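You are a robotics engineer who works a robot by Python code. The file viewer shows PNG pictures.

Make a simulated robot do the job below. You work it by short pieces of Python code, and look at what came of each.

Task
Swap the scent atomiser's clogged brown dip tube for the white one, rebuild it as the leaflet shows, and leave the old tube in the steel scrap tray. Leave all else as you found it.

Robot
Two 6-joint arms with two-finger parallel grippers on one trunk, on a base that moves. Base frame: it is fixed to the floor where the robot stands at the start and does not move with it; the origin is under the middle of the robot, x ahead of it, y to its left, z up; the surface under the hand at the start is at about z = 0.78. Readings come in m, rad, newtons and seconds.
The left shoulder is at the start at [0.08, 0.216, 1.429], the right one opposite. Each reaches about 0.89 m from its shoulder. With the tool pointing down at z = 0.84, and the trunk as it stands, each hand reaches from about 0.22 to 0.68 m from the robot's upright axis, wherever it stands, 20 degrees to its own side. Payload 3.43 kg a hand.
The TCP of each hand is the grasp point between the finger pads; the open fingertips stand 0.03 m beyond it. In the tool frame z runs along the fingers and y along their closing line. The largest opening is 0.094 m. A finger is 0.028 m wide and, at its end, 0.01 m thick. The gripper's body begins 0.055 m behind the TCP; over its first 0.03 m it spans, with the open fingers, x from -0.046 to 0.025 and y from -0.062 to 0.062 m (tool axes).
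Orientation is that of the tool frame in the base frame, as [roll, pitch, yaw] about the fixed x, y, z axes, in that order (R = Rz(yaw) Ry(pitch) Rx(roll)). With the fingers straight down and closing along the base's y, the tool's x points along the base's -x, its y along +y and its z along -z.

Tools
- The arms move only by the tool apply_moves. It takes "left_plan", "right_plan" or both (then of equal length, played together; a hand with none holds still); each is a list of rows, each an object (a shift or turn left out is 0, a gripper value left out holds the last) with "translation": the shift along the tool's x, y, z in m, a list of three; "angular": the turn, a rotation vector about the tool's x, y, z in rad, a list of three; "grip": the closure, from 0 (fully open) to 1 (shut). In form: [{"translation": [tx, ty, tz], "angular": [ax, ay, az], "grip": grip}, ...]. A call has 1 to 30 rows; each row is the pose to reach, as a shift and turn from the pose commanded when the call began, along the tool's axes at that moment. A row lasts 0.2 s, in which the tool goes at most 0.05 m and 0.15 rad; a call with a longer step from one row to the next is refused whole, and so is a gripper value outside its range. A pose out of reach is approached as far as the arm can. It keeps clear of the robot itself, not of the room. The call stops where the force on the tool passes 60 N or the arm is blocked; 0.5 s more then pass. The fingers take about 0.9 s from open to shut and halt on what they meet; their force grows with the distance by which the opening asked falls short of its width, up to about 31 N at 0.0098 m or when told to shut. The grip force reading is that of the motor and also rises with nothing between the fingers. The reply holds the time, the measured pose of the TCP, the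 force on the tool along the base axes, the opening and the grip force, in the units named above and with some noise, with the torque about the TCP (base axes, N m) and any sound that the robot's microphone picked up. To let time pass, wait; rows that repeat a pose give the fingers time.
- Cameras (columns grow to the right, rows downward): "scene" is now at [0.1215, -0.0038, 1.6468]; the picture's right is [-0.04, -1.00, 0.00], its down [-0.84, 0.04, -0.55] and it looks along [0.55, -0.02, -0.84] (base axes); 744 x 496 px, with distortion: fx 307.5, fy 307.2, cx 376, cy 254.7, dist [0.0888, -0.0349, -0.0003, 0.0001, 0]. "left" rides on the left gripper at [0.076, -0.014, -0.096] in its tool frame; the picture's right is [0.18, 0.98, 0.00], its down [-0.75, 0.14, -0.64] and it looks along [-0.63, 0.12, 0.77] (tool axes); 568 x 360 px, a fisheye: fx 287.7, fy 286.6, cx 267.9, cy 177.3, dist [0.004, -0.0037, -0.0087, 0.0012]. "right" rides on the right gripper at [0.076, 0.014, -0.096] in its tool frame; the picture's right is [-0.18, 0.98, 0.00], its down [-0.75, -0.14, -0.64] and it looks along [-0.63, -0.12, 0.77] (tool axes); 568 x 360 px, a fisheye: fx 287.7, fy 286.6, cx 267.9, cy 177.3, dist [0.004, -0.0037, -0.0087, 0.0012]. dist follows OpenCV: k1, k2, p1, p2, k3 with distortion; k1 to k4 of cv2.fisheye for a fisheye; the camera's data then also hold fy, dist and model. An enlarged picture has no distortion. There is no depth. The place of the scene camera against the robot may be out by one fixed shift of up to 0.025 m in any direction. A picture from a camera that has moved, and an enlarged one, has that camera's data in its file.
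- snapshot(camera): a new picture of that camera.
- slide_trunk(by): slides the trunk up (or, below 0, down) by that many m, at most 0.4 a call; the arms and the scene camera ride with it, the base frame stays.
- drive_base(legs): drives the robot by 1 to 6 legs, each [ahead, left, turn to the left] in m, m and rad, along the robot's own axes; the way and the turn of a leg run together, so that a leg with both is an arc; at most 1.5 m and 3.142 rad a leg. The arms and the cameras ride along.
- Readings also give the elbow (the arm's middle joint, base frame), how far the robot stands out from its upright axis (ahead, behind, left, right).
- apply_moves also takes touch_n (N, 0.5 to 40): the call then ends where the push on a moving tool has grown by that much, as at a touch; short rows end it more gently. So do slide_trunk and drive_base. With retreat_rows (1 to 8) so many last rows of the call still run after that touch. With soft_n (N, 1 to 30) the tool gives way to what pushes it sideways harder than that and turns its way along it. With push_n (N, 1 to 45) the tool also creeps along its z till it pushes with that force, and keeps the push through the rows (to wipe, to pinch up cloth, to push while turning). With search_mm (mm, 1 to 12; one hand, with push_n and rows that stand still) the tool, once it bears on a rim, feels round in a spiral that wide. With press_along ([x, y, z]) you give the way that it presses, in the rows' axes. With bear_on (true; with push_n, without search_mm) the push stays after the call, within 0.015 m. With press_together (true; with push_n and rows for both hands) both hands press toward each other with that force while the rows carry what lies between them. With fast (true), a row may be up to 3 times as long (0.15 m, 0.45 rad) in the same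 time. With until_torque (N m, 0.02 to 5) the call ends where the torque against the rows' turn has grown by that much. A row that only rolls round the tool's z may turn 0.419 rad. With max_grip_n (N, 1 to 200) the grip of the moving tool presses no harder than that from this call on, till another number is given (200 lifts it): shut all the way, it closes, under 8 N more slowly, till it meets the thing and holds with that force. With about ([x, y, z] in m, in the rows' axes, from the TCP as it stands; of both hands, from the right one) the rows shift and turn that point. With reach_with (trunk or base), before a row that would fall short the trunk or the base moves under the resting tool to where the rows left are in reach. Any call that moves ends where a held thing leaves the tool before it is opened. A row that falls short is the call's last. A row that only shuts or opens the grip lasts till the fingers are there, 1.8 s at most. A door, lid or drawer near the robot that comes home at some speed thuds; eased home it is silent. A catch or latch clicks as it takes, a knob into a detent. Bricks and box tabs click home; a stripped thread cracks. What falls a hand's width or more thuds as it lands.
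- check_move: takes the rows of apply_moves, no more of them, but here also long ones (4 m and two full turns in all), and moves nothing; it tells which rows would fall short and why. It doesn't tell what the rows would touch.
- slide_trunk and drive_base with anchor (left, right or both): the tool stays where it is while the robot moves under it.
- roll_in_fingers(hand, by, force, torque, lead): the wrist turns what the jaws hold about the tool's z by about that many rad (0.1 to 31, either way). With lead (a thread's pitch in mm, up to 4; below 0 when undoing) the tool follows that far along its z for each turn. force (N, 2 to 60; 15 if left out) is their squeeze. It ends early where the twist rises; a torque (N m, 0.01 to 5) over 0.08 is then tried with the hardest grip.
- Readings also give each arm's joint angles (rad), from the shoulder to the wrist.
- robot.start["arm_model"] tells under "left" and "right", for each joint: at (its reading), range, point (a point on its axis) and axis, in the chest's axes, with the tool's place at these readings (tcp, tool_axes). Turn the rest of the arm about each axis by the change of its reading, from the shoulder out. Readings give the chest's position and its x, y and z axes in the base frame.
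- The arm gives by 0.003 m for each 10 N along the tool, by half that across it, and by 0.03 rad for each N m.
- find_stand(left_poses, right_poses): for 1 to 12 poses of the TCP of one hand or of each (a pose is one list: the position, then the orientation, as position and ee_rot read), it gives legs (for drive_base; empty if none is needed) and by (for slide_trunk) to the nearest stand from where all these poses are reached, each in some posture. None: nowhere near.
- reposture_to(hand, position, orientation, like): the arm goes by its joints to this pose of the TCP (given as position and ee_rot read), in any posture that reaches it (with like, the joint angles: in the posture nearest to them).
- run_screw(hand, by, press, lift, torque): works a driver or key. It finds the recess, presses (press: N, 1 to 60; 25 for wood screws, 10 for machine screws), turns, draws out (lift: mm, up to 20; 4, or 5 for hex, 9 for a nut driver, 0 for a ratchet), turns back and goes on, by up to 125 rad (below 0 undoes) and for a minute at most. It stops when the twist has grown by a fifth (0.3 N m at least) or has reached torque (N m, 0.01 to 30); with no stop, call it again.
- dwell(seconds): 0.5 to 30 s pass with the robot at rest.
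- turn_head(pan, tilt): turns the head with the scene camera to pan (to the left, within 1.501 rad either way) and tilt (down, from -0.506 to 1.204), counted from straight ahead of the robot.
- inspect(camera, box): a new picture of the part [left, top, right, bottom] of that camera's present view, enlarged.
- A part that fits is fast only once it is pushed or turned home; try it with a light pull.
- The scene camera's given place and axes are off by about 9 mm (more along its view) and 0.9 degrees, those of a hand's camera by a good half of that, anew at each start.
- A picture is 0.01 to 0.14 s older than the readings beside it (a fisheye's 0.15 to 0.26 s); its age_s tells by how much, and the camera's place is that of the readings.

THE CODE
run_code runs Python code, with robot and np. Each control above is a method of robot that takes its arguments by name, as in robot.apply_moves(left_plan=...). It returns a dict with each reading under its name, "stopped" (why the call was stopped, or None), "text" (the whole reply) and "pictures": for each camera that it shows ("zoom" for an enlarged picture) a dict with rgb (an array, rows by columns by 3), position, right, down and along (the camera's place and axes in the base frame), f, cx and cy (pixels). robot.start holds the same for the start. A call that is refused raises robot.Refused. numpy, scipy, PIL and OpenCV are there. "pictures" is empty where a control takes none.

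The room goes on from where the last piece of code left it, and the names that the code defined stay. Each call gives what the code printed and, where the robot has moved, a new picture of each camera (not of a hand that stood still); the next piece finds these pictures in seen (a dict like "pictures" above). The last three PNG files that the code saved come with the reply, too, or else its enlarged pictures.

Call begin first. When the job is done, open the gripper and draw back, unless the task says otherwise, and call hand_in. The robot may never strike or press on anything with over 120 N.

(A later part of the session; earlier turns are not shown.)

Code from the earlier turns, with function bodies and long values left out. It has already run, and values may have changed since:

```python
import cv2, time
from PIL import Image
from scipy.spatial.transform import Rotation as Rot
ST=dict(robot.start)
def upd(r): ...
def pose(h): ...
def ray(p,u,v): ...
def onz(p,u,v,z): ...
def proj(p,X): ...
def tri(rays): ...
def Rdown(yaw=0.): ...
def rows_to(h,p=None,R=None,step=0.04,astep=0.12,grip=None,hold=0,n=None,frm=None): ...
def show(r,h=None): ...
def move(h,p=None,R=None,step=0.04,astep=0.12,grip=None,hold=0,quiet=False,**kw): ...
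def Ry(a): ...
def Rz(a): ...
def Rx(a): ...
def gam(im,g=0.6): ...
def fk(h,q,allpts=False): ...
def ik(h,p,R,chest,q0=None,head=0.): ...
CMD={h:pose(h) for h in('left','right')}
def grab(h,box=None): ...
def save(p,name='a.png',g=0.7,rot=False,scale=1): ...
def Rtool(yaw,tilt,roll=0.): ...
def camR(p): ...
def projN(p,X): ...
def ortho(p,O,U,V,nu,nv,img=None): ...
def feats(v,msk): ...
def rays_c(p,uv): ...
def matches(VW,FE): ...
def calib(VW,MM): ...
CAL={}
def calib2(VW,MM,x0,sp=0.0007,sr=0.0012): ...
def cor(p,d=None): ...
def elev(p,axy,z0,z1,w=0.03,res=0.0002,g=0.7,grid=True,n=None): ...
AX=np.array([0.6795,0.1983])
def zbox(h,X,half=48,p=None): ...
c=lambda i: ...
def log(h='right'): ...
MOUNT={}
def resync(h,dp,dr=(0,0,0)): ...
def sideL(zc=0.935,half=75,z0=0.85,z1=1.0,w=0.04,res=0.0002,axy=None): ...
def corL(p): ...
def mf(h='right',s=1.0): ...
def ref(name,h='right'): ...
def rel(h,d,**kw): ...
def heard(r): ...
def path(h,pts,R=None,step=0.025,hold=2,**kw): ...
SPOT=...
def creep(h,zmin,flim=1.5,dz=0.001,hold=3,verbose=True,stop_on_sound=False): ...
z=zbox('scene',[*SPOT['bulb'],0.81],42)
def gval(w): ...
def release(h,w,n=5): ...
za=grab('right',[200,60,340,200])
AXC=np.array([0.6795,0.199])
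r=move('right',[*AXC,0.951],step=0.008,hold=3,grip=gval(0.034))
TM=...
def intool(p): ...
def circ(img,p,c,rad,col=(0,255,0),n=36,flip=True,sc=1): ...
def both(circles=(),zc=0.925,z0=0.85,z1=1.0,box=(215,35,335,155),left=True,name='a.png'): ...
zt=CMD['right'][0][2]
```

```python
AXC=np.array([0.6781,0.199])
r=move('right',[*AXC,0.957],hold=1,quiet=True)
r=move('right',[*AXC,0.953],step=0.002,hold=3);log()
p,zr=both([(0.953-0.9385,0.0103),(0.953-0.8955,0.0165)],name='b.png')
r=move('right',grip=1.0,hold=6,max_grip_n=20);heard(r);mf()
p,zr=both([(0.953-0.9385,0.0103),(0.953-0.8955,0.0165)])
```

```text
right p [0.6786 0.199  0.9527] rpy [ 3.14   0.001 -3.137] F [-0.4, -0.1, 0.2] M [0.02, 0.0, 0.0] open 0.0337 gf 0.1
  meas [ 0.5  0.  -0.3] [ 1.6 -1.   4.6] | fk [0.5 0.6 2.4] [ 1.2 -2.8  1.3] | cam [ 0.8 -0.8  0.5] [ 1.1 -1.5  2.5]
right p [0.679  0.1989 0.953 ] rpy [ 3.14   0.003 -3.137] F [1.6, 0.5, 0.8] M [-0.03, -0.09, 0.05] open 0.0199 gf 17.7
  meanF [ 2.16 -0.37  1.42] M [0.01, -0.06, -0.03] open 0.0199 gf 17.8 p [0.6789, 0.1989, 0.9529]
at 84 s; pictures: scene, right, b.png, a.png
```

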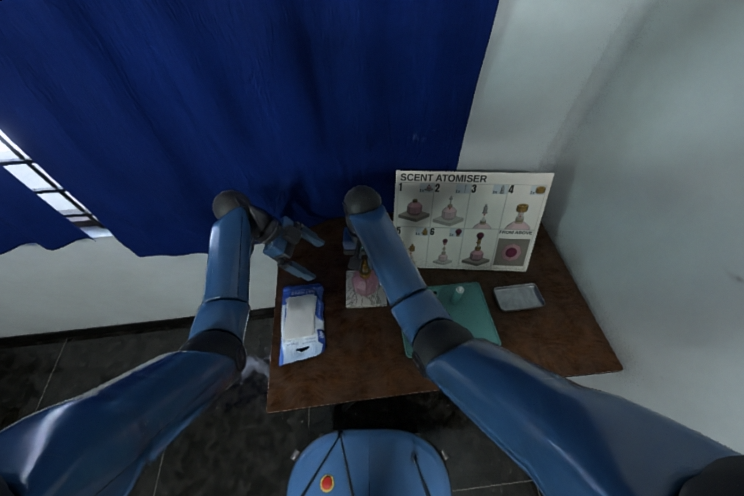

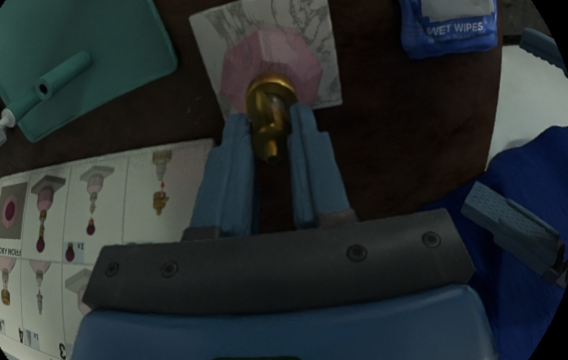

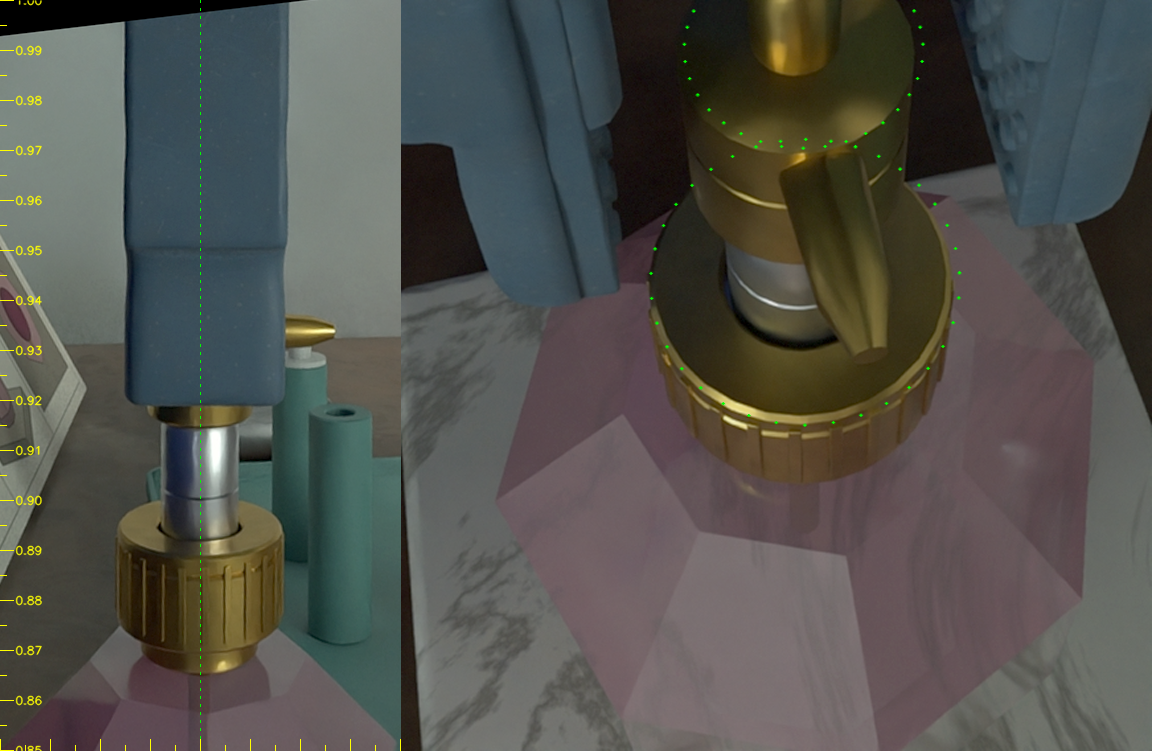

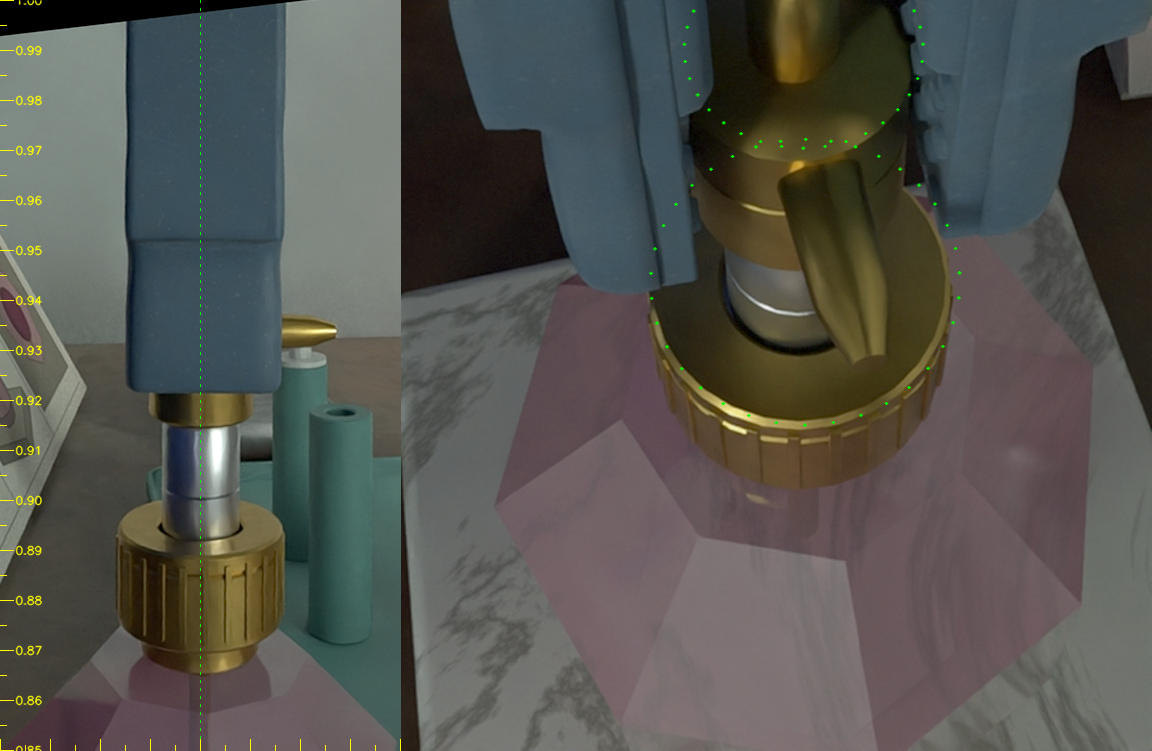

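```python
rel('right',[0.0005,0,0],hold=2,quiet=True);mf()
ref('head')
def pull(h,n,flim=-8,dz=0.001):
    for i in range(n):
        r=rel(h,[0,0,dz],hold=3,quiet=True); F=r.get(h+'_mean force'); hs=[l for l in r['text'].split('\n') if l.startswith('heard')]
        print('  z %.4f'%CMD[h][0][2],r[h+'_position'],F,r[h+'_opening'],r['stopped'] or '',hs or '')
        if F[2]<flim or r['stopped']: break
pull('right',6,-7)
p,zr=both()
```

```text
meanF [ 0.38 -0.68  3.39] M [-0.03, 0.02, 0.0] open 0.0199 gf 18.0 p [0.679, 0.1989, 0.9529]
  z 0.9540 [0.679, 0.1989, 0.9529] [0.29, -0.1, 1.48] 0.0199  
  z 0.9550 [0.6791, 0.1989, 0.9529] [-0.45, 0.13, -3.67] 0.0199  
  z 0.9560 [0.6796, 0.1994, 0.9548] [-1.41, -1.71, -6.51] 0.0199  
  z 0.9570 [0.6786, 0.1989, 0.9543] [-1.84, -0.98, -5.99] 0.0199  
  z 0.9580 [0.6783, 0.1994, 0.9563] [-2.03, -0.18, -6.41] 0.0199  
  z 0.9590 [0.6784, 0.1989, 0.9606] [-0.18, -0.03, -2.66] 0.0199
at 91 s; pictures: scene, right, a.png
```

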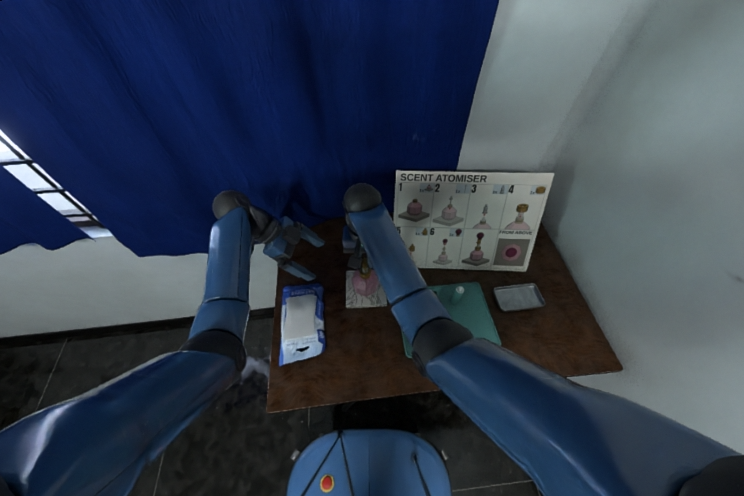

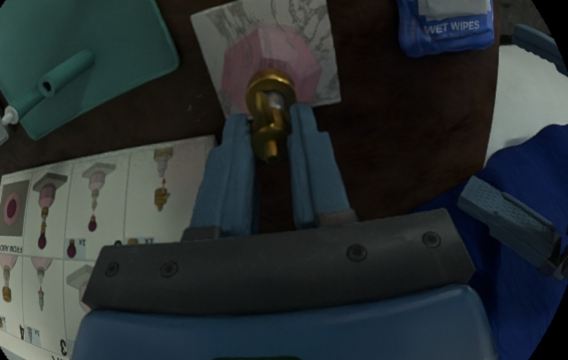

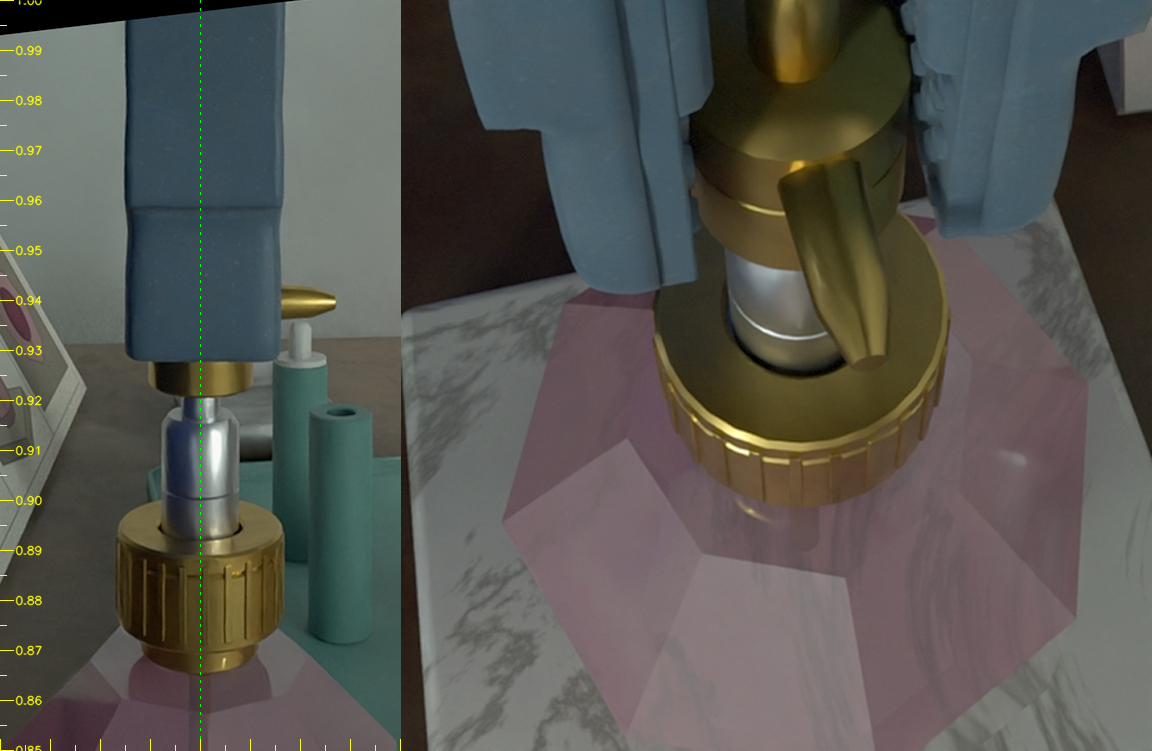

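```python
pull('right',3,-7,0.002)
r=move('right',[*CMD['right'][0][:2],0.978],step=0.004,hold=2);heard(r)
p,zr=both()
r=path('right',[[0.655,0.12,0.98],[0.57,0.02,0.94],[*SPOT['head'],0.90],[*SPOT['head'],0.84]],hold=2)
move('right',[*SPOT['head'],0.826],step=0.004,hold=2)
creep('right',0.815,1.3)
```

```text
z 0.9610 [0.6785, 0.1983, 0.9606] [-0.45, -0.18, -0.7] 0.0199  ['heard: pop']
  z 0.9630 [0.6804, 0.1985, 0.9632] [-0.34, 0.11, -0.32] 0.0199  
  z 0.9650 [0.6795, 0.1999, 0.9651] [-0.24, 0.19, -0.53] 0.0199  
right p [0.6789 0.1987 0.977 ] rpy [ 3.14   0.003 -3.137] F [1.0, -0.7, 0.0] M [0.02, 0.01, 0.01] open 0.0199 gf 17.6
right p [ 0.5394 -0.0109  0.8415] rpy [ 3.14   0.003 -3.137] F [0.6, -0.6, -0.1] M [0.02, 0.01, 0.0] open 0.0199 gf 18.2
right p [ 0.541  -0.0108  0.8266] rpy [ 3.14   0.001 -3.137] F [-0.1, 0.2, 0.2] M [-0.01, -0.02, 0.03] open 0.0199 gf 18.5
  z 0.8250 [0.5404, -0.0108, 0.825] [ 0.02  0.08 -0.39] [-0.01, 0.0, 0.02] 0.0199  
  z 0.8240 [0.5375, -0.0114, 0.8231] [ 0.13 -0.03 -0.3 ] [0.02, 0.02, 0.01] 0.0199  
  z 0.8230 [0.5376, -0.0116, 0.8229] [-0.85  1.06  2.02] [0.11, 0.02, -0.03] 0.0199
at 103 s; pictures: scene, right, a.png
```

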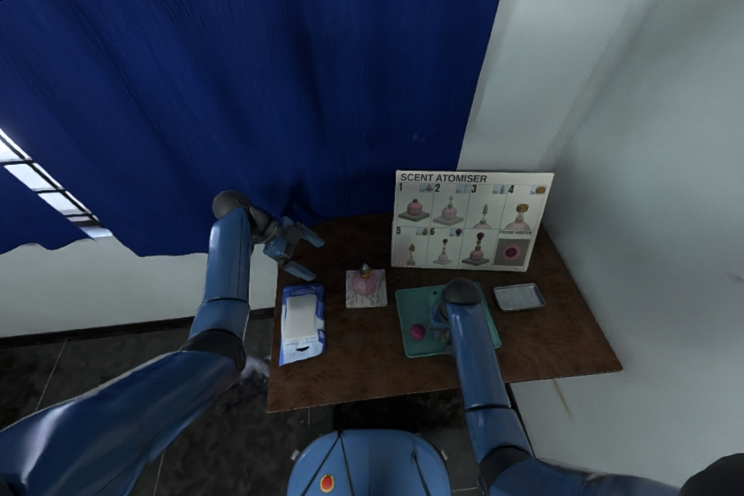

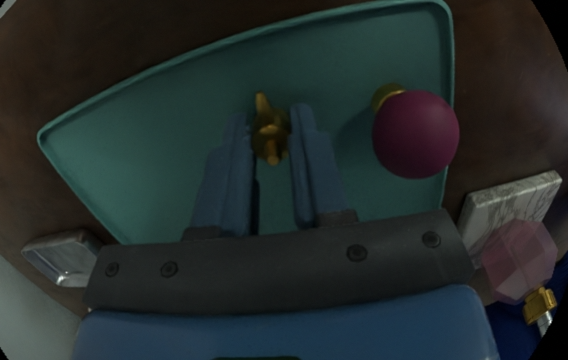

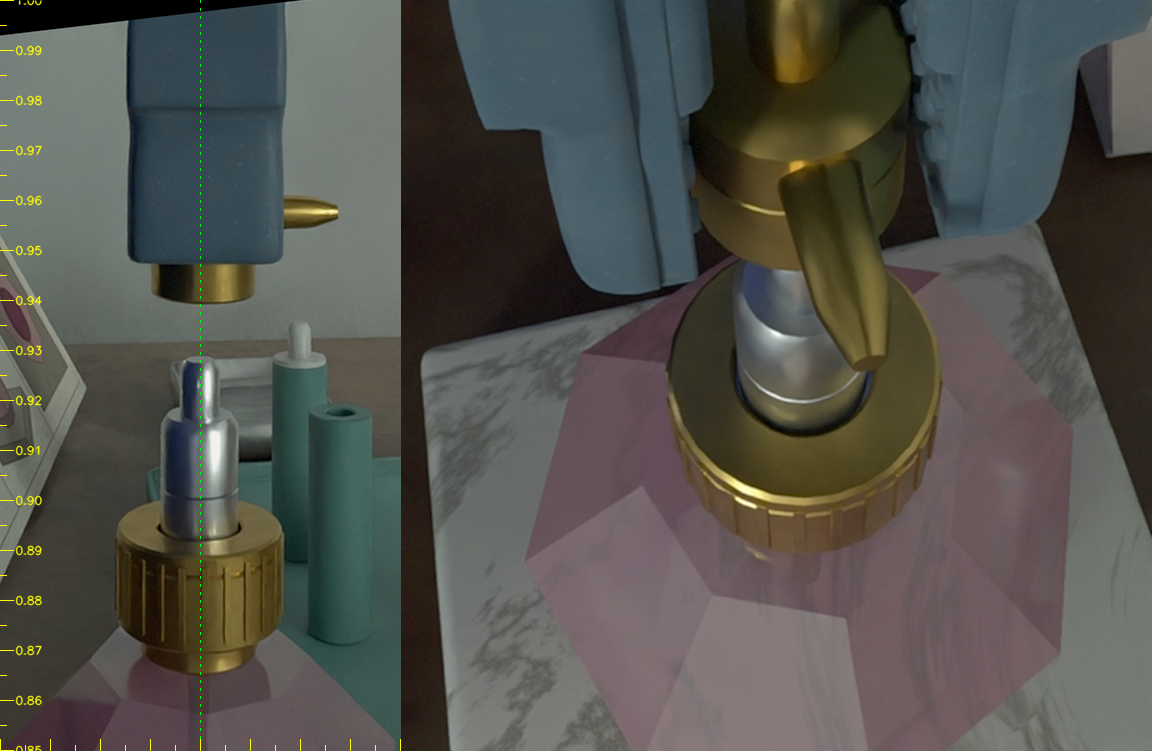

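```python
ref('head_tray')
release('right',0.034)
za=grab('right',[215,60,335,180]);save(za,'b.png',rot=True)
r=move('right',[*SPOT['head'],0.88],step=0.012,hold=1);heard(r)
AXC=np.array([0.679,0.199])
r=path('right',[[0.56,0.01,0.93],[0.655,0.13,0.975],[*AXC,0.975]],hold=1)
r=move('right',grip=gval(0.046),hold=2,quiet=True)
r=move('right',[*AXC,0.9095],step=0.008,hold=3);log()
zt=CMD['right'][0][2]
p,zr=both([(zt-0.8955,0.0165),(zt-0.928,0.003)],box=(200,60,340,200),zc=0.9,z0=0.83,z1=0.98)
```

```text
right p [ 0.5407 -0.0111  0.8231] rpy [ 3.136 -0.001 -3.141] F [0.4, -0.7, -0.3] M [-0.03, -0.05, -0.03] open 0.0339 gf 0.1
right p [ 0.5387 -0.0124  0.8803] rpy [ 3.136  0.001 -3.141] F [-0.3, -0.3, -0.7] M [-0.03, 0.01, -0.02] open 0.0339 gf 0.0
right p [0.6801 0.1987 0.971 ] rpy [ 3.138 -0.001 -3.141] F [1.0, 0.4, 0.8] M [-0.01, -0.01, 0.01] open 0.0339 gf 0.1
right p [0.6795 0.1988 0.9075] rpy [ 3.136 -0.001 -3.141] F [0.2, -0.6, 0.9] M [-0.01, 0.0, -0.04] open 0.046 gf 0.0
  meas [ 0.5 -0.2 -2. ] [5.6 1.  0.6] | fk [ 1.  -0.4  0.4] [5.4 0.2 2.6] | cam [ 1.4  0.5 -0.2] [5.3 3.4 1.8]
at 113 s; pictures: scene, right, b.png, a.png
```

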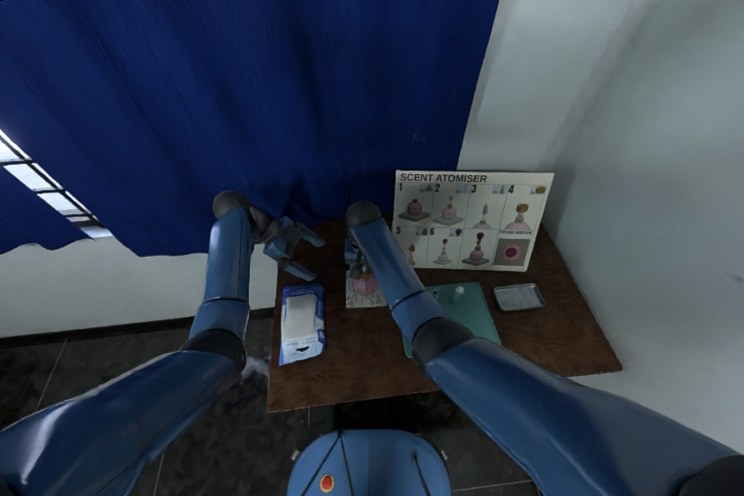

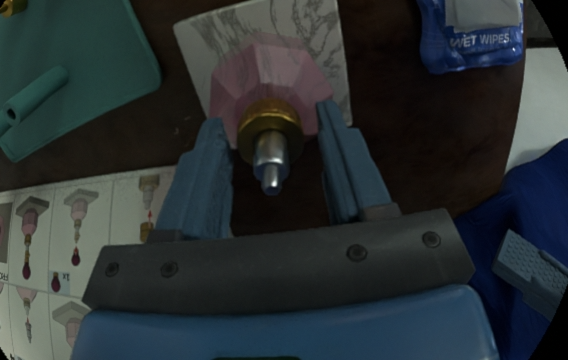

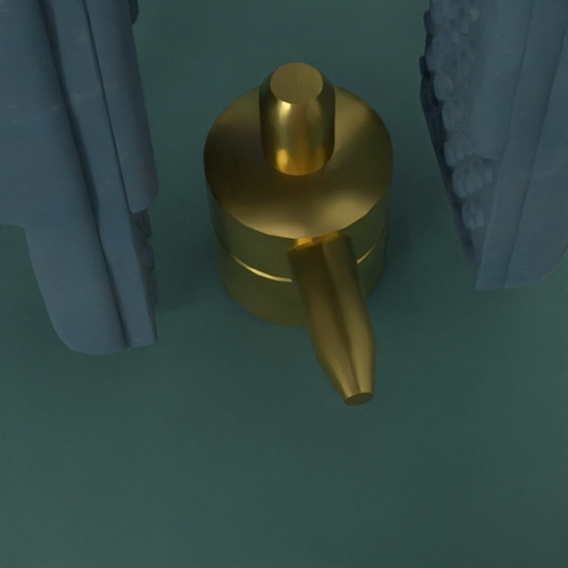

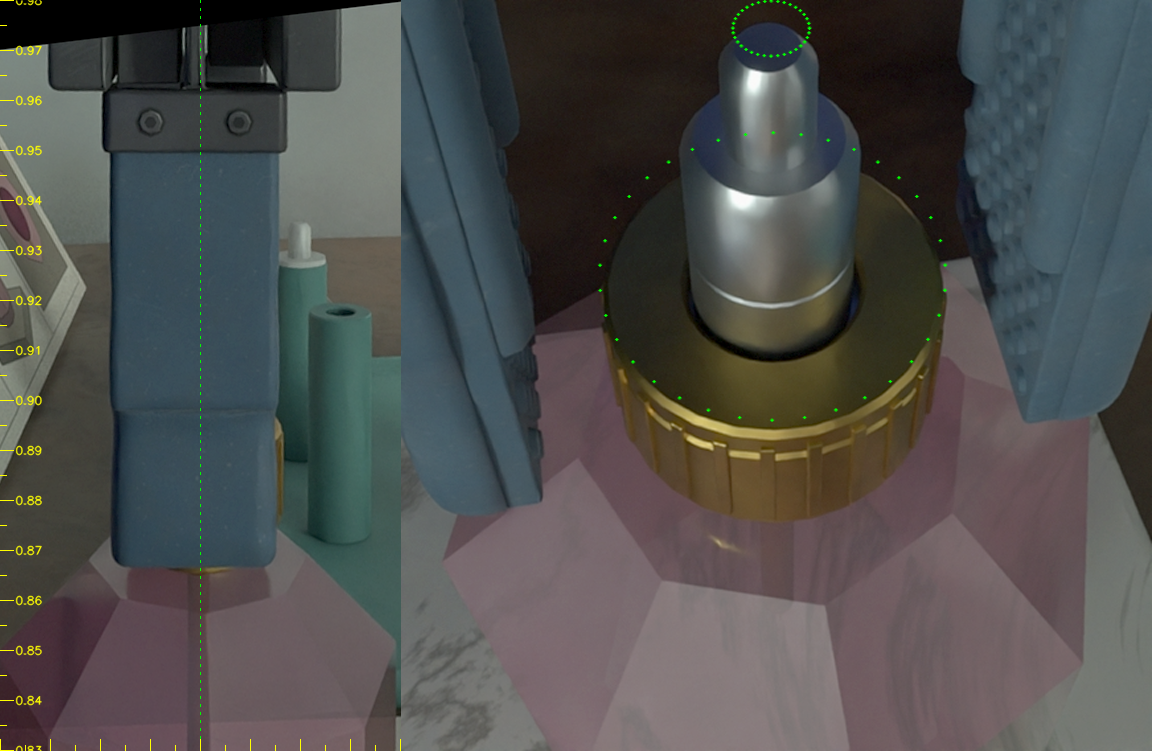

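```python
resync('right',(0,0,0),(3.5,0,2.5))
r=move('right',[0.6786,0.199,0.914],Rdown(),hold=1,quiet=True)
r=move('right',[0.6786,0.199,0.9115],hold=3);log()
zt=CMD['right'][0][2]
p,zr=both([(zt-0.8955,0.0165),(zt-0.928,0.003)],box=(200,60,340,200),zc=0.9,z0=0.83,z1=0.98,name='b.png')
r=move('right',grip=1.0,hold=6,max_grip_n=31);heard(r);mf()
ref('collar')
B0=corL(zbox('left',[*AX,0.82],70))
for i in range(3):
    r=move('right',R=Rz(0.03)@CMD['right'][1],hold=3);heard(r)
    if abs(r['right_moment'][2])>0.45: break
B1=corL(zbox('left',[*AX,0.82],70))
Image.fromarray(np.hstack([elev(B,AX,0.75,0.90,w=0.08)[0] for B in (B0,B1)])).save('a.png')
```

```text
right p [0.6783 0.1991 0.9122] rpy [ 3.136 -0.001 -3.141] F [0.1, 0.4, -0.8] M [-0.02, 0.0, 0.03] open 0.046 gf 0.0
  meas [-0.3  0.1  0.7] [5.6 1.  0.6] | fk [-0.3 -1.2  0.8] [4.4 2.  2.6] | cam [ 1.  -1.1  0. ] [2.8 2.4 1.9]
right p [0.6793 0.1982 0.9128] rpy [-3.141  0.001  3.134] F [3.1, -1.0, 1.0] M [-0.01, -0.02, 0.0] open 0.0324 gf 30.6
  meanF [ 2.07 -1.08  0.94] M [0.02, -0.03, -0.02] open 0.0324 gf 30.7 p [0.6793, 0.1982, 0.9128]
right p [0.6793 0.1982 0.9128] rpy [-3.14   0.001 -3.113] F [0.1, -0.2, 0.7] M [0.0, 0.01, -0.04] open 0.0324 gf 31.1
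right p [0.6793 0.1982 0.9128] rpy [-3.14   0.    -3.086] F [-1.4, -0.4, 1.1] M [-0.02, -0.05, -0.04] open 0.0324 gf 31.0
right p [0.6793 0.1982 0.9128] rpy [-3.139  0.002 -3.055] F [-0.5, -0.3, 1.2] M [0.01, -0.01, -0.04] open 0.0324 gf 30.5
at 121 s; pictures: scene, right, b.png, a.png
```

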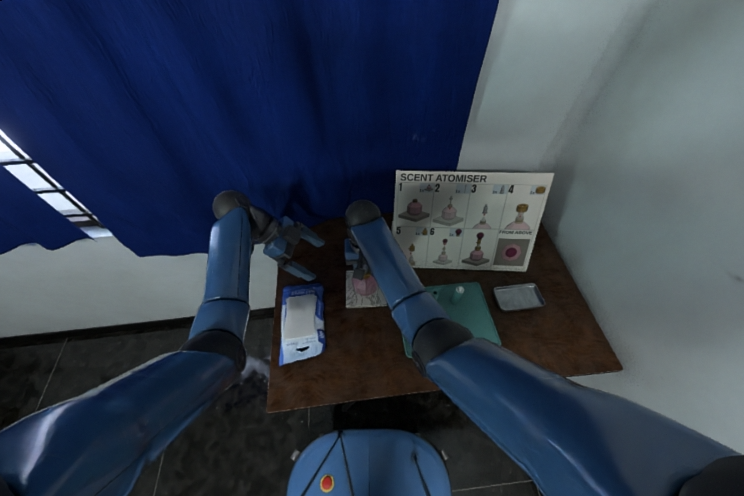

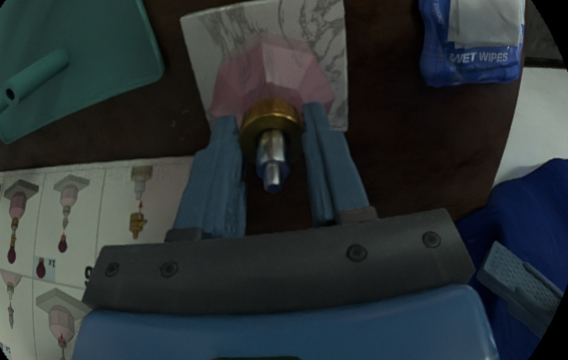

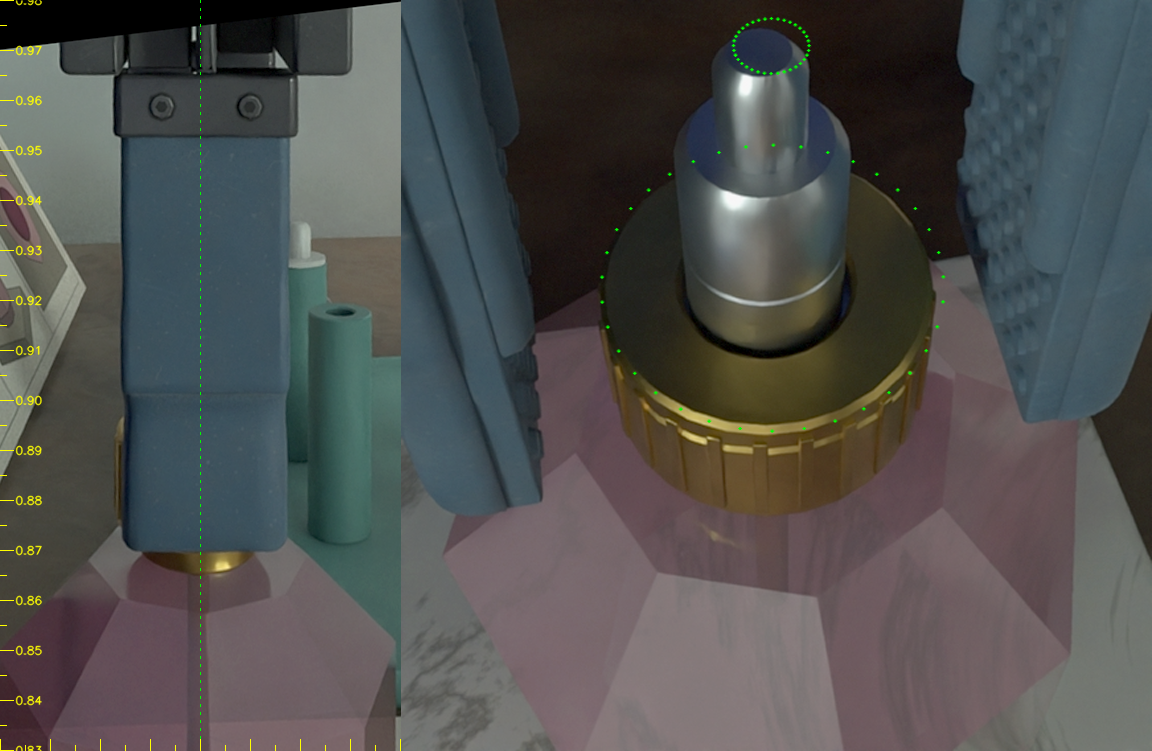

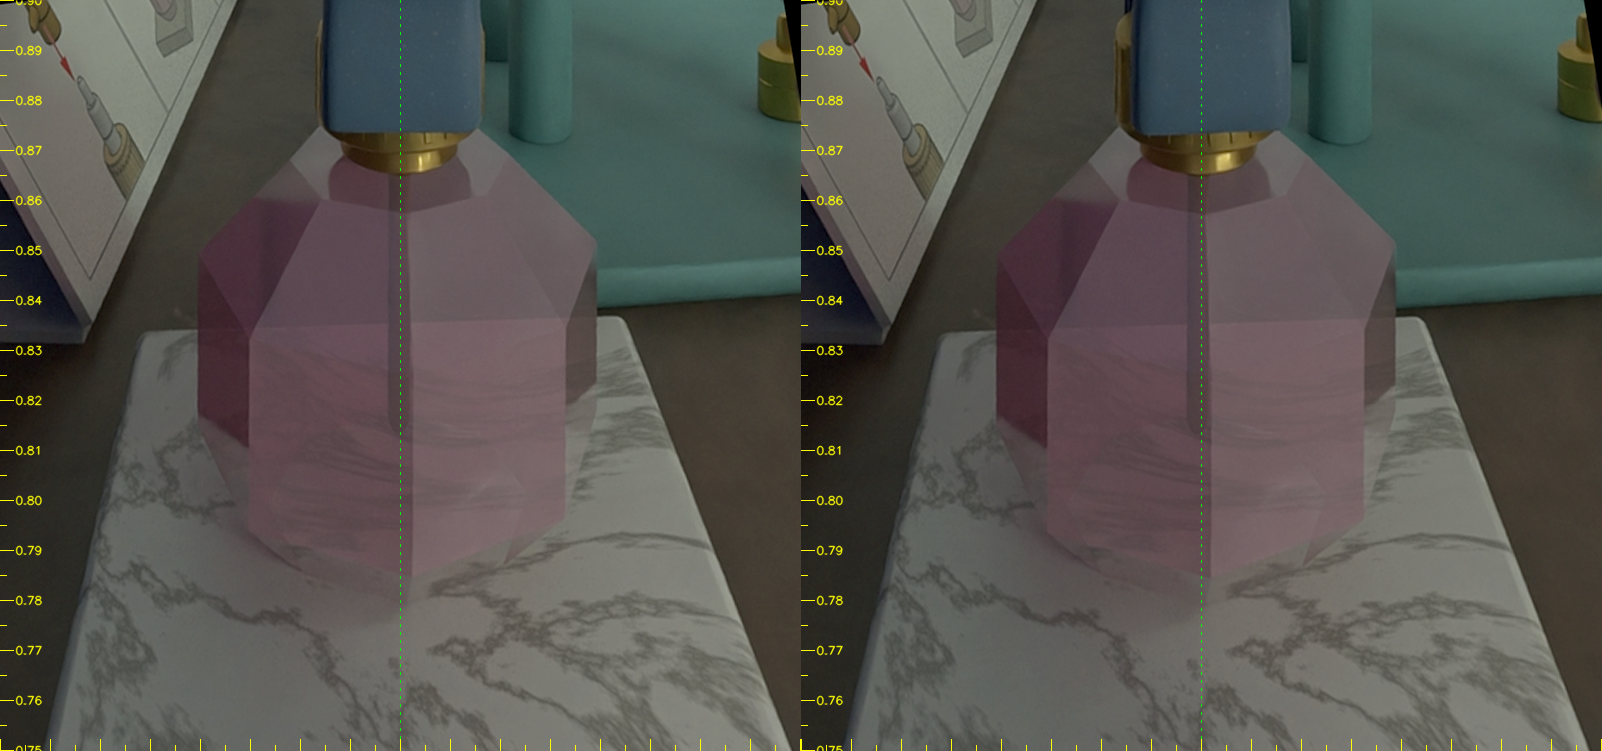

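```python
def yaw_of(h='right'):
    R=CMD[h][1]; return float(np.arctan2(-R[1,0],-R[0,0]))
TURN=[0.09]
def turn(da,n,fz=0.,pitch=0.0,kz=0.00015,kxy=0.00008,tq=None,astep=0.1):
    F=np.array(ST.get('right_mean force',[0,0,0.]))
    for i in range(n):
        d=np.array([kxy*F[0],kxy*F[1],kz*(F[2]-fz)]); d=np.clip(d,-0.0006,0.0006); d[2]+=pitch*da/(2*np.pi)
        r=move('right',CMD['right'][0]+d,Rz(da)@CMD['right'][1],astep=astep,hold=3,quiet=True)
        TURN[0]+=da; F=np.array(r['right_mean force']); hs=[l for l in r['text'].split('\n') if l.startswith('heard')]
        print('  tot %.2f yaw %.2f'%(TURN[0],yaw_of()),CMD['right'][0],r['right_position'],F,r['right_moment'],r['right_opening'],r['stopped'] or '',hs or '')
        if r['stopped'] or hs or np.linalg.norm(F)>9 or (tq and abs(r['right_moment'][2])>tq): return r
turn(0.25,7,fz=-0.5,tq=0.25)
p,zr=both(box=(200,60,340,200),zc=0.9,z0=0.83,z1=0.98)
```

```text
tot 0.34 yaw 0.34 [0.6787 0.199  0.9118] [0.6794, 0.1981, 0.9129] [-0.8  -0.48  1.27] [0.01, -0.01, -0.02] 0.0324  
  tot 0.59 yaw 0.59 [0.6786 0.199  0.912 ] [0.6794, 0.198, 0.913] [ 2.18 -0.33  1.05] [-0.03, 0.03, -0.01] 0.0324  
  tot 0.84 yaw 0.84 [0.6788 0.199  0.9123] [0.6794, 0.1979, 0.9131] [ 2.65 -1.45 -0.39] [0.0, 0.0, -0.03] 0.0324  
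  tot 1.09 yaw 1.09 [0.679  0.1988 0.9123] [0.6795, 0.1979, 0.9132] [ 0.54 -2.67  0.13] [-0.01, 0.02, -0.03] 0.0324  
  tot 1.34 yaw 1.34 [0.679  0.1986 0.9124] [0.6796, 0.198, 0.9133] [ 2.36 -2.8  -0.53] [0.04, 0.08, -0.04] 0.0324  
  tot 1.59 yaw 1.59 [0.6792 0.1984 0.9124] [0.6788, 0.1988, 0.9131] [ 1.48 -2.59 -0.82] [0.0, -0.03, 0.0] 0.0324  
  tot 1.84 yaw 1.84 [0.6793 0.1982 0.9123] [0.6789, 0.1988, 0.9132] [-0.67 -1.34  0.82] [0.04, -0.01, 0.03] 0.0324
at 130 s; pictures: scene, right, a.png
```

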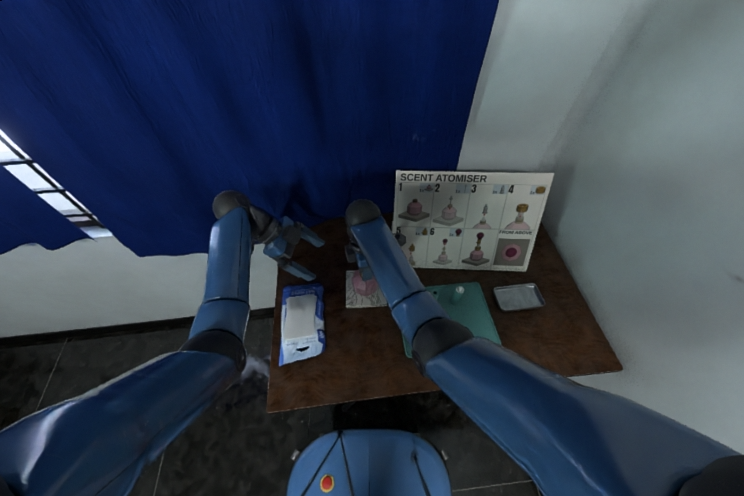

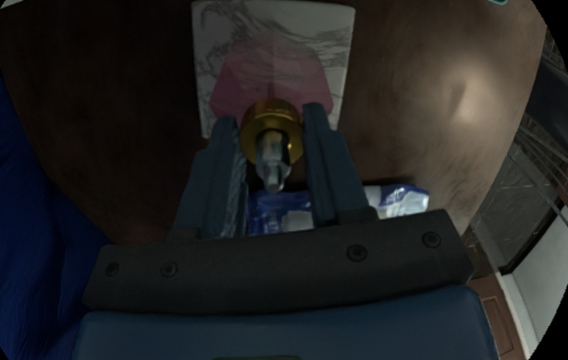

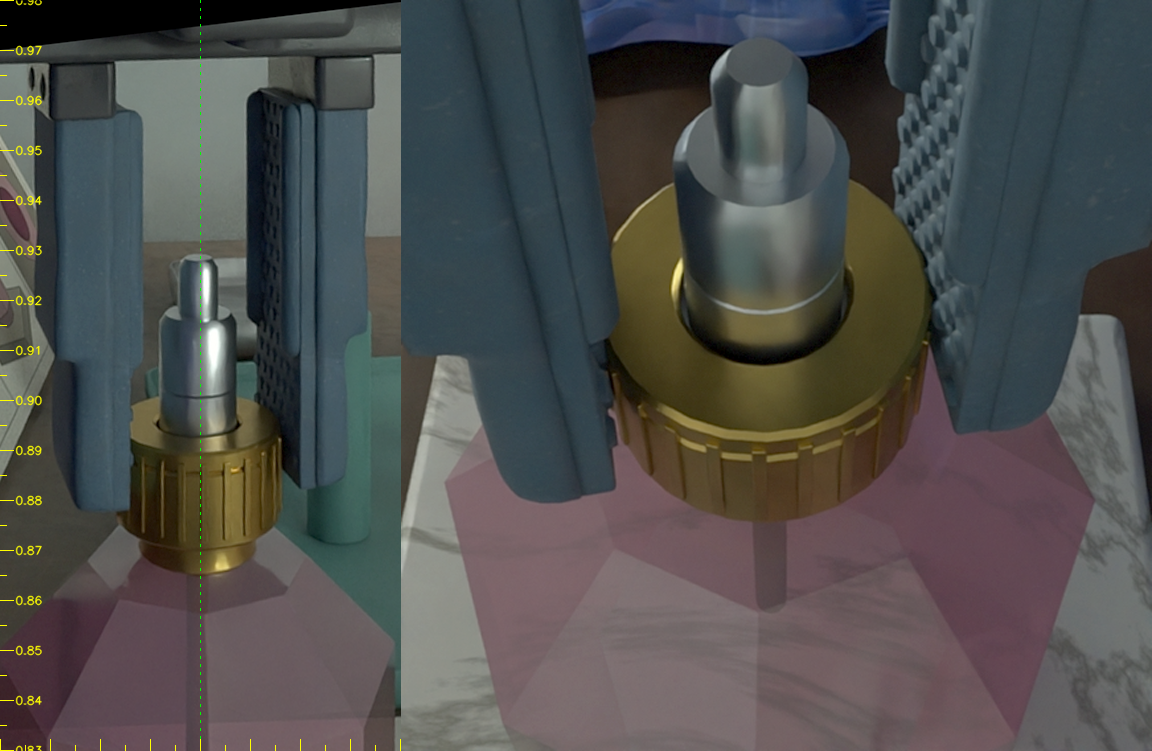

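```python
def regrip(yaw,w=0.044,force=25,dz=0.):
    r=move('right',grip=gval(w),hold=2,quiet=True);heard(r)
    r=move('right',CMD['right'][0]+[0,0,dz],Rdown(yaw),astep=0.25,hold=2,quiet=True);heard(r)
    r=move('right',grip=1.0,hold=5,max_grip_n=force,quiet=True);heard(r);print('regrip',r['right_mean force'],r['right_opening'],r['right_position'])
regrip(-0.3)
turn(0.35,6,fz=-1.5,pitch=0.003,tq=0.25,astep=0.12)
p,zr=both(box=(200,60,340,200),zc=0.9,z0=0.83,z1=0.98)
```

```text
regrip [1.36, -0.24, 0.64] 0.031 [0.6795, 0.1986, 0.9124]
  tot 2.19 yaw 0.05 [0.6794 0.1982 0.9128] [0.6796, 0.1987, 0.9125] [-0.87 -0.16 -0.2 ] [0.05, -0.06, 0.04] 0.031  
  tot 2.54 yaw 0.40 [0.6794 0.1982 0.9132] [0.6796, 0.1988, 0.9126] [-1.31  0.95 -2.7 ] [0.02, 0.01, 0.02] 0.031  
  tot 2.89 yaw 0.75 [0.6793 0.1982 0.9132] [0.6795, 0.1989, 0.9128] [ 0.19  0.35 -2.88] [0.04, -0.02, 0.02] 0.031  
  tot 3.24 yaw 1.10 [0.6793 0.1983 0.9131] [0.6794, 0.1989, 0.9129] [ 0.64 -0.25 -3.3 ] [-0.02, -0.07, 0.01] 0.031  
  tot 3.59 yaw 1.45 [0.6793 0.1982 0.913 ] [0.6793, 0.1996, 0.9123] [ 1.88  1.08 -3.15] [-0.02, -0.02, 0.04] 0.031  
  tot 3.94 yaw 1.80 [0.6795 0.1983 0.9129] [0.6793, 0.1996, 0.9124] [-1.48  0.02 -2.64] [0.0, -0.02, 0.02] 0.031
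at 143 s; pictures: scene, a.png
```

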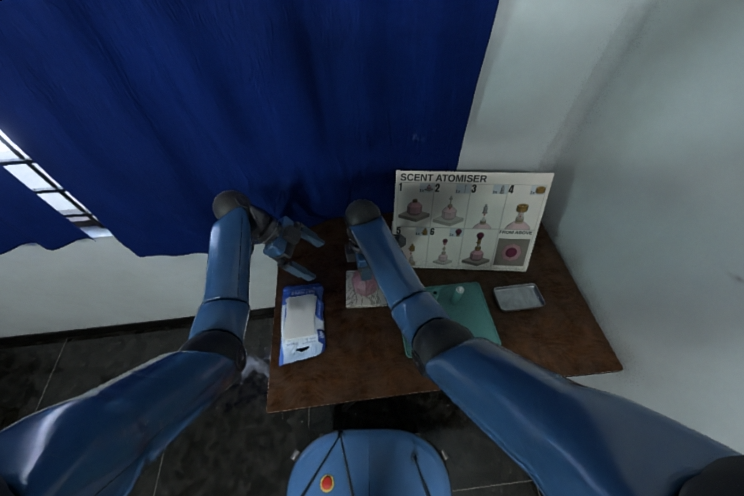

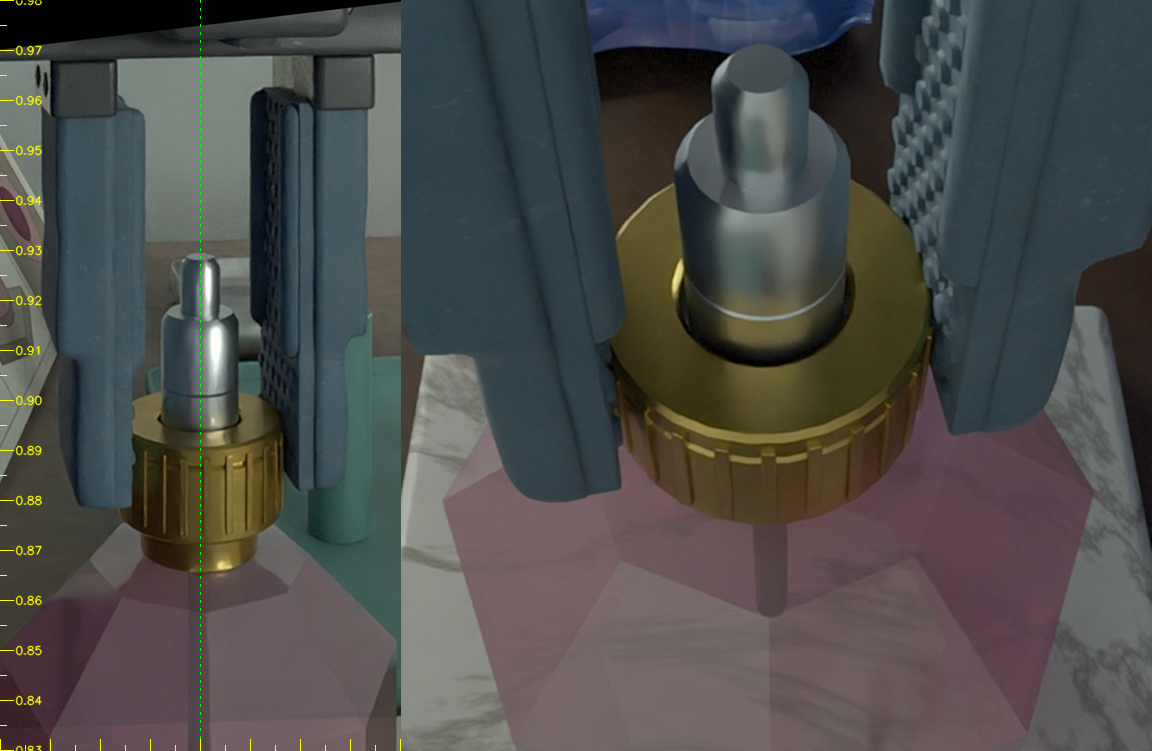

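```python
regrip(-0.3,dz=0.0007)
turn(0.35,6,fz=-2,pitch=0.003,tq=0.25,astep=0.12)
p,zr=both(box=(200,60,340,200),zc=0.9,z0=0.83,z1=0.98)
```

```text
regrip [-0.61, -0.11, 0.54] 0.0322 [0.6805, 0.1986, 0.9162]
  tot 4.29 yaw 0.05 [0.6794 0.1983 0.9142] [0.6805, 0.1988, 0.9163] [1.64 2.01 0.56] [-0.03, -0.02, -0.03] 0.0322  
  tot 4.64 yaw 0.40 [0.6796 0.1985 0.9147] [0.6804, 0.199, 0.9165] [-0.37 -2.49  1.46] [0.0, -0.01, -0.01] 0.0322  
  tot 4.99 yaw 0.75 [0.6795 0.1983 0.9154] [0.6803, 0.1991, 0.9166] [2.   0.05 0.83] [-0.04, -0.04, 0.0] 0.0322  
  tot 5.34 yaw 1.10 [0.6797 0.1983 0.916 ] [0.6799, 0.1998, 0.9163] [-0.2  -2.52 -2.91] [-0.01, -0.02, 0.03] 0.0322  
  tot 5.69 yaw 1.45 [0.6797 0.1981 0.916 ] [0.6797, 0.1997, 0.9164] [-1.66 -0.49 -0.18] [0.02, 0.0, 0.07] 0.0322  
  tot 6.04 yaw 1.80 [0.6795 0.198  0.9165] [0.6795, 0.1998, 0.9165] [-0.94 -0.11 -1.84] [0.0, -0.03, -0.03] 0.0322
at 157 s; pictures: scene, right, a.png
```

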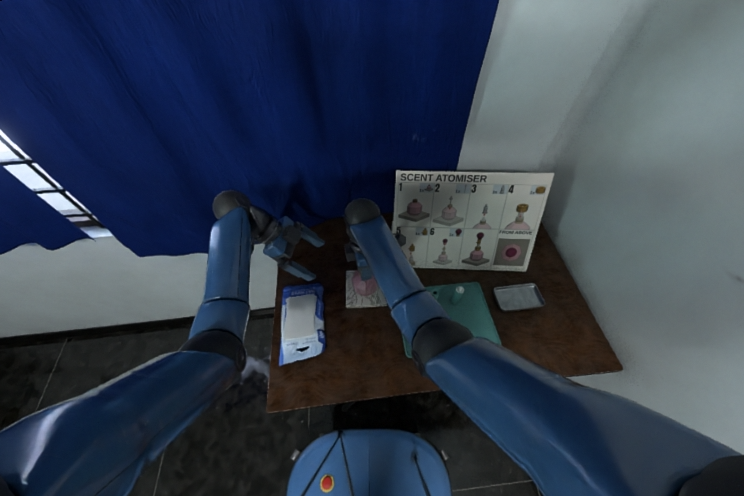

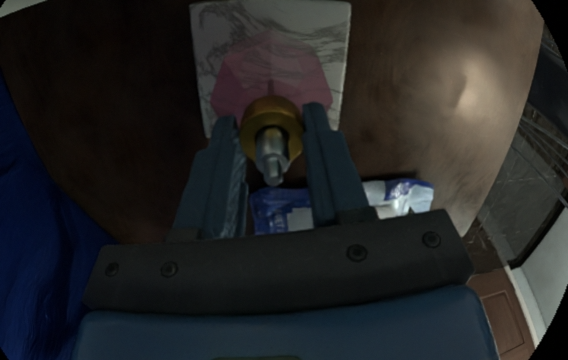

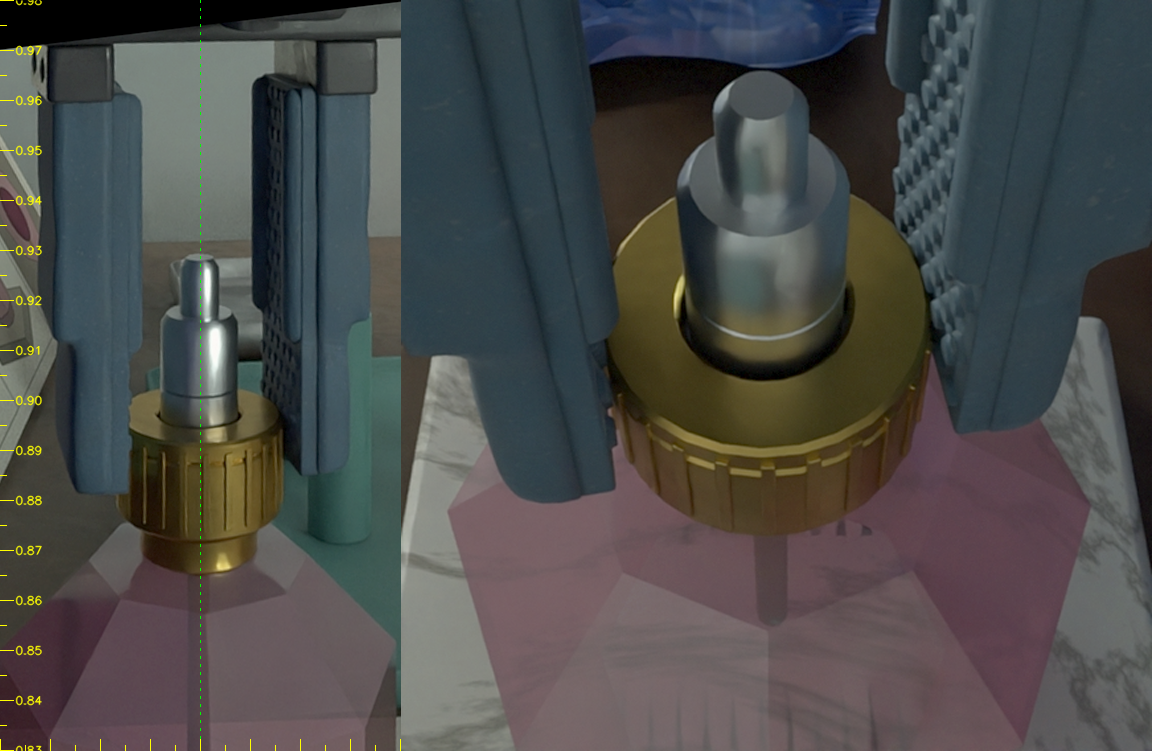

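```python
regrip(-0.3,dz=-0.002)
turn(0.35,6,fz=-2,pitch=0.0027,tq=0.25,astep=0.12)
p,zr=both(box=(200,60,340,200),zc=0.9,z0=0.83,z1=0.98)
```

```text
regrip [-0.17, -0.18, 0.67] 0.032 [0.6778, 0.1995, 0.9151]
  tot 6.39 yaw 0.05 [0.6795 0.198  0.915 ] [0.6784, 0.1995, 0.9146] [-0.95 -0.11 -0.16] [-0.03, -0.01, 0.0] 0.032  
  tot 6.74 yaw 0.40 [0.6795 0.198  0.9155] [0.6785, 0.1991, 0.9148] [-3.74  0.12 -2.64] [-0.02, 0.08, -0.05] 0.032  
  tot 7.09 yaw 0.75 [0.6792 0.198  0.9155] [0.6787, 0.199, 0.915] [-1.55 -0.11 -2.3 ] [0.05, 0.09, 0.01] 0.032  
  tot 7.44 yaw 1.10 [0.679  0.198  0.9156] [0.6789, 0.1989, 0.9148] [-1.39 -0.39 -0.27] [-0.04, 0.0, 0.01] 0.032  
  tot 7.79 yaw 1.45 [0.6789 0.198  0.916 ] [0.6791, 0.1989, 0.9149] [-0.62 -2.65 -1.95] [-0.06, -0.01, -0.03] 0.032  
  tot 8.14 yaw 1.80 [0.6789 0.1978 0.9162] [0.6792, 0.1989, 0.9151] [ 2.98 -0.06 -2.5 ] [0.0, -0.04, 0.0] 0.032
at 171 s; pictures: scene, a.png
```

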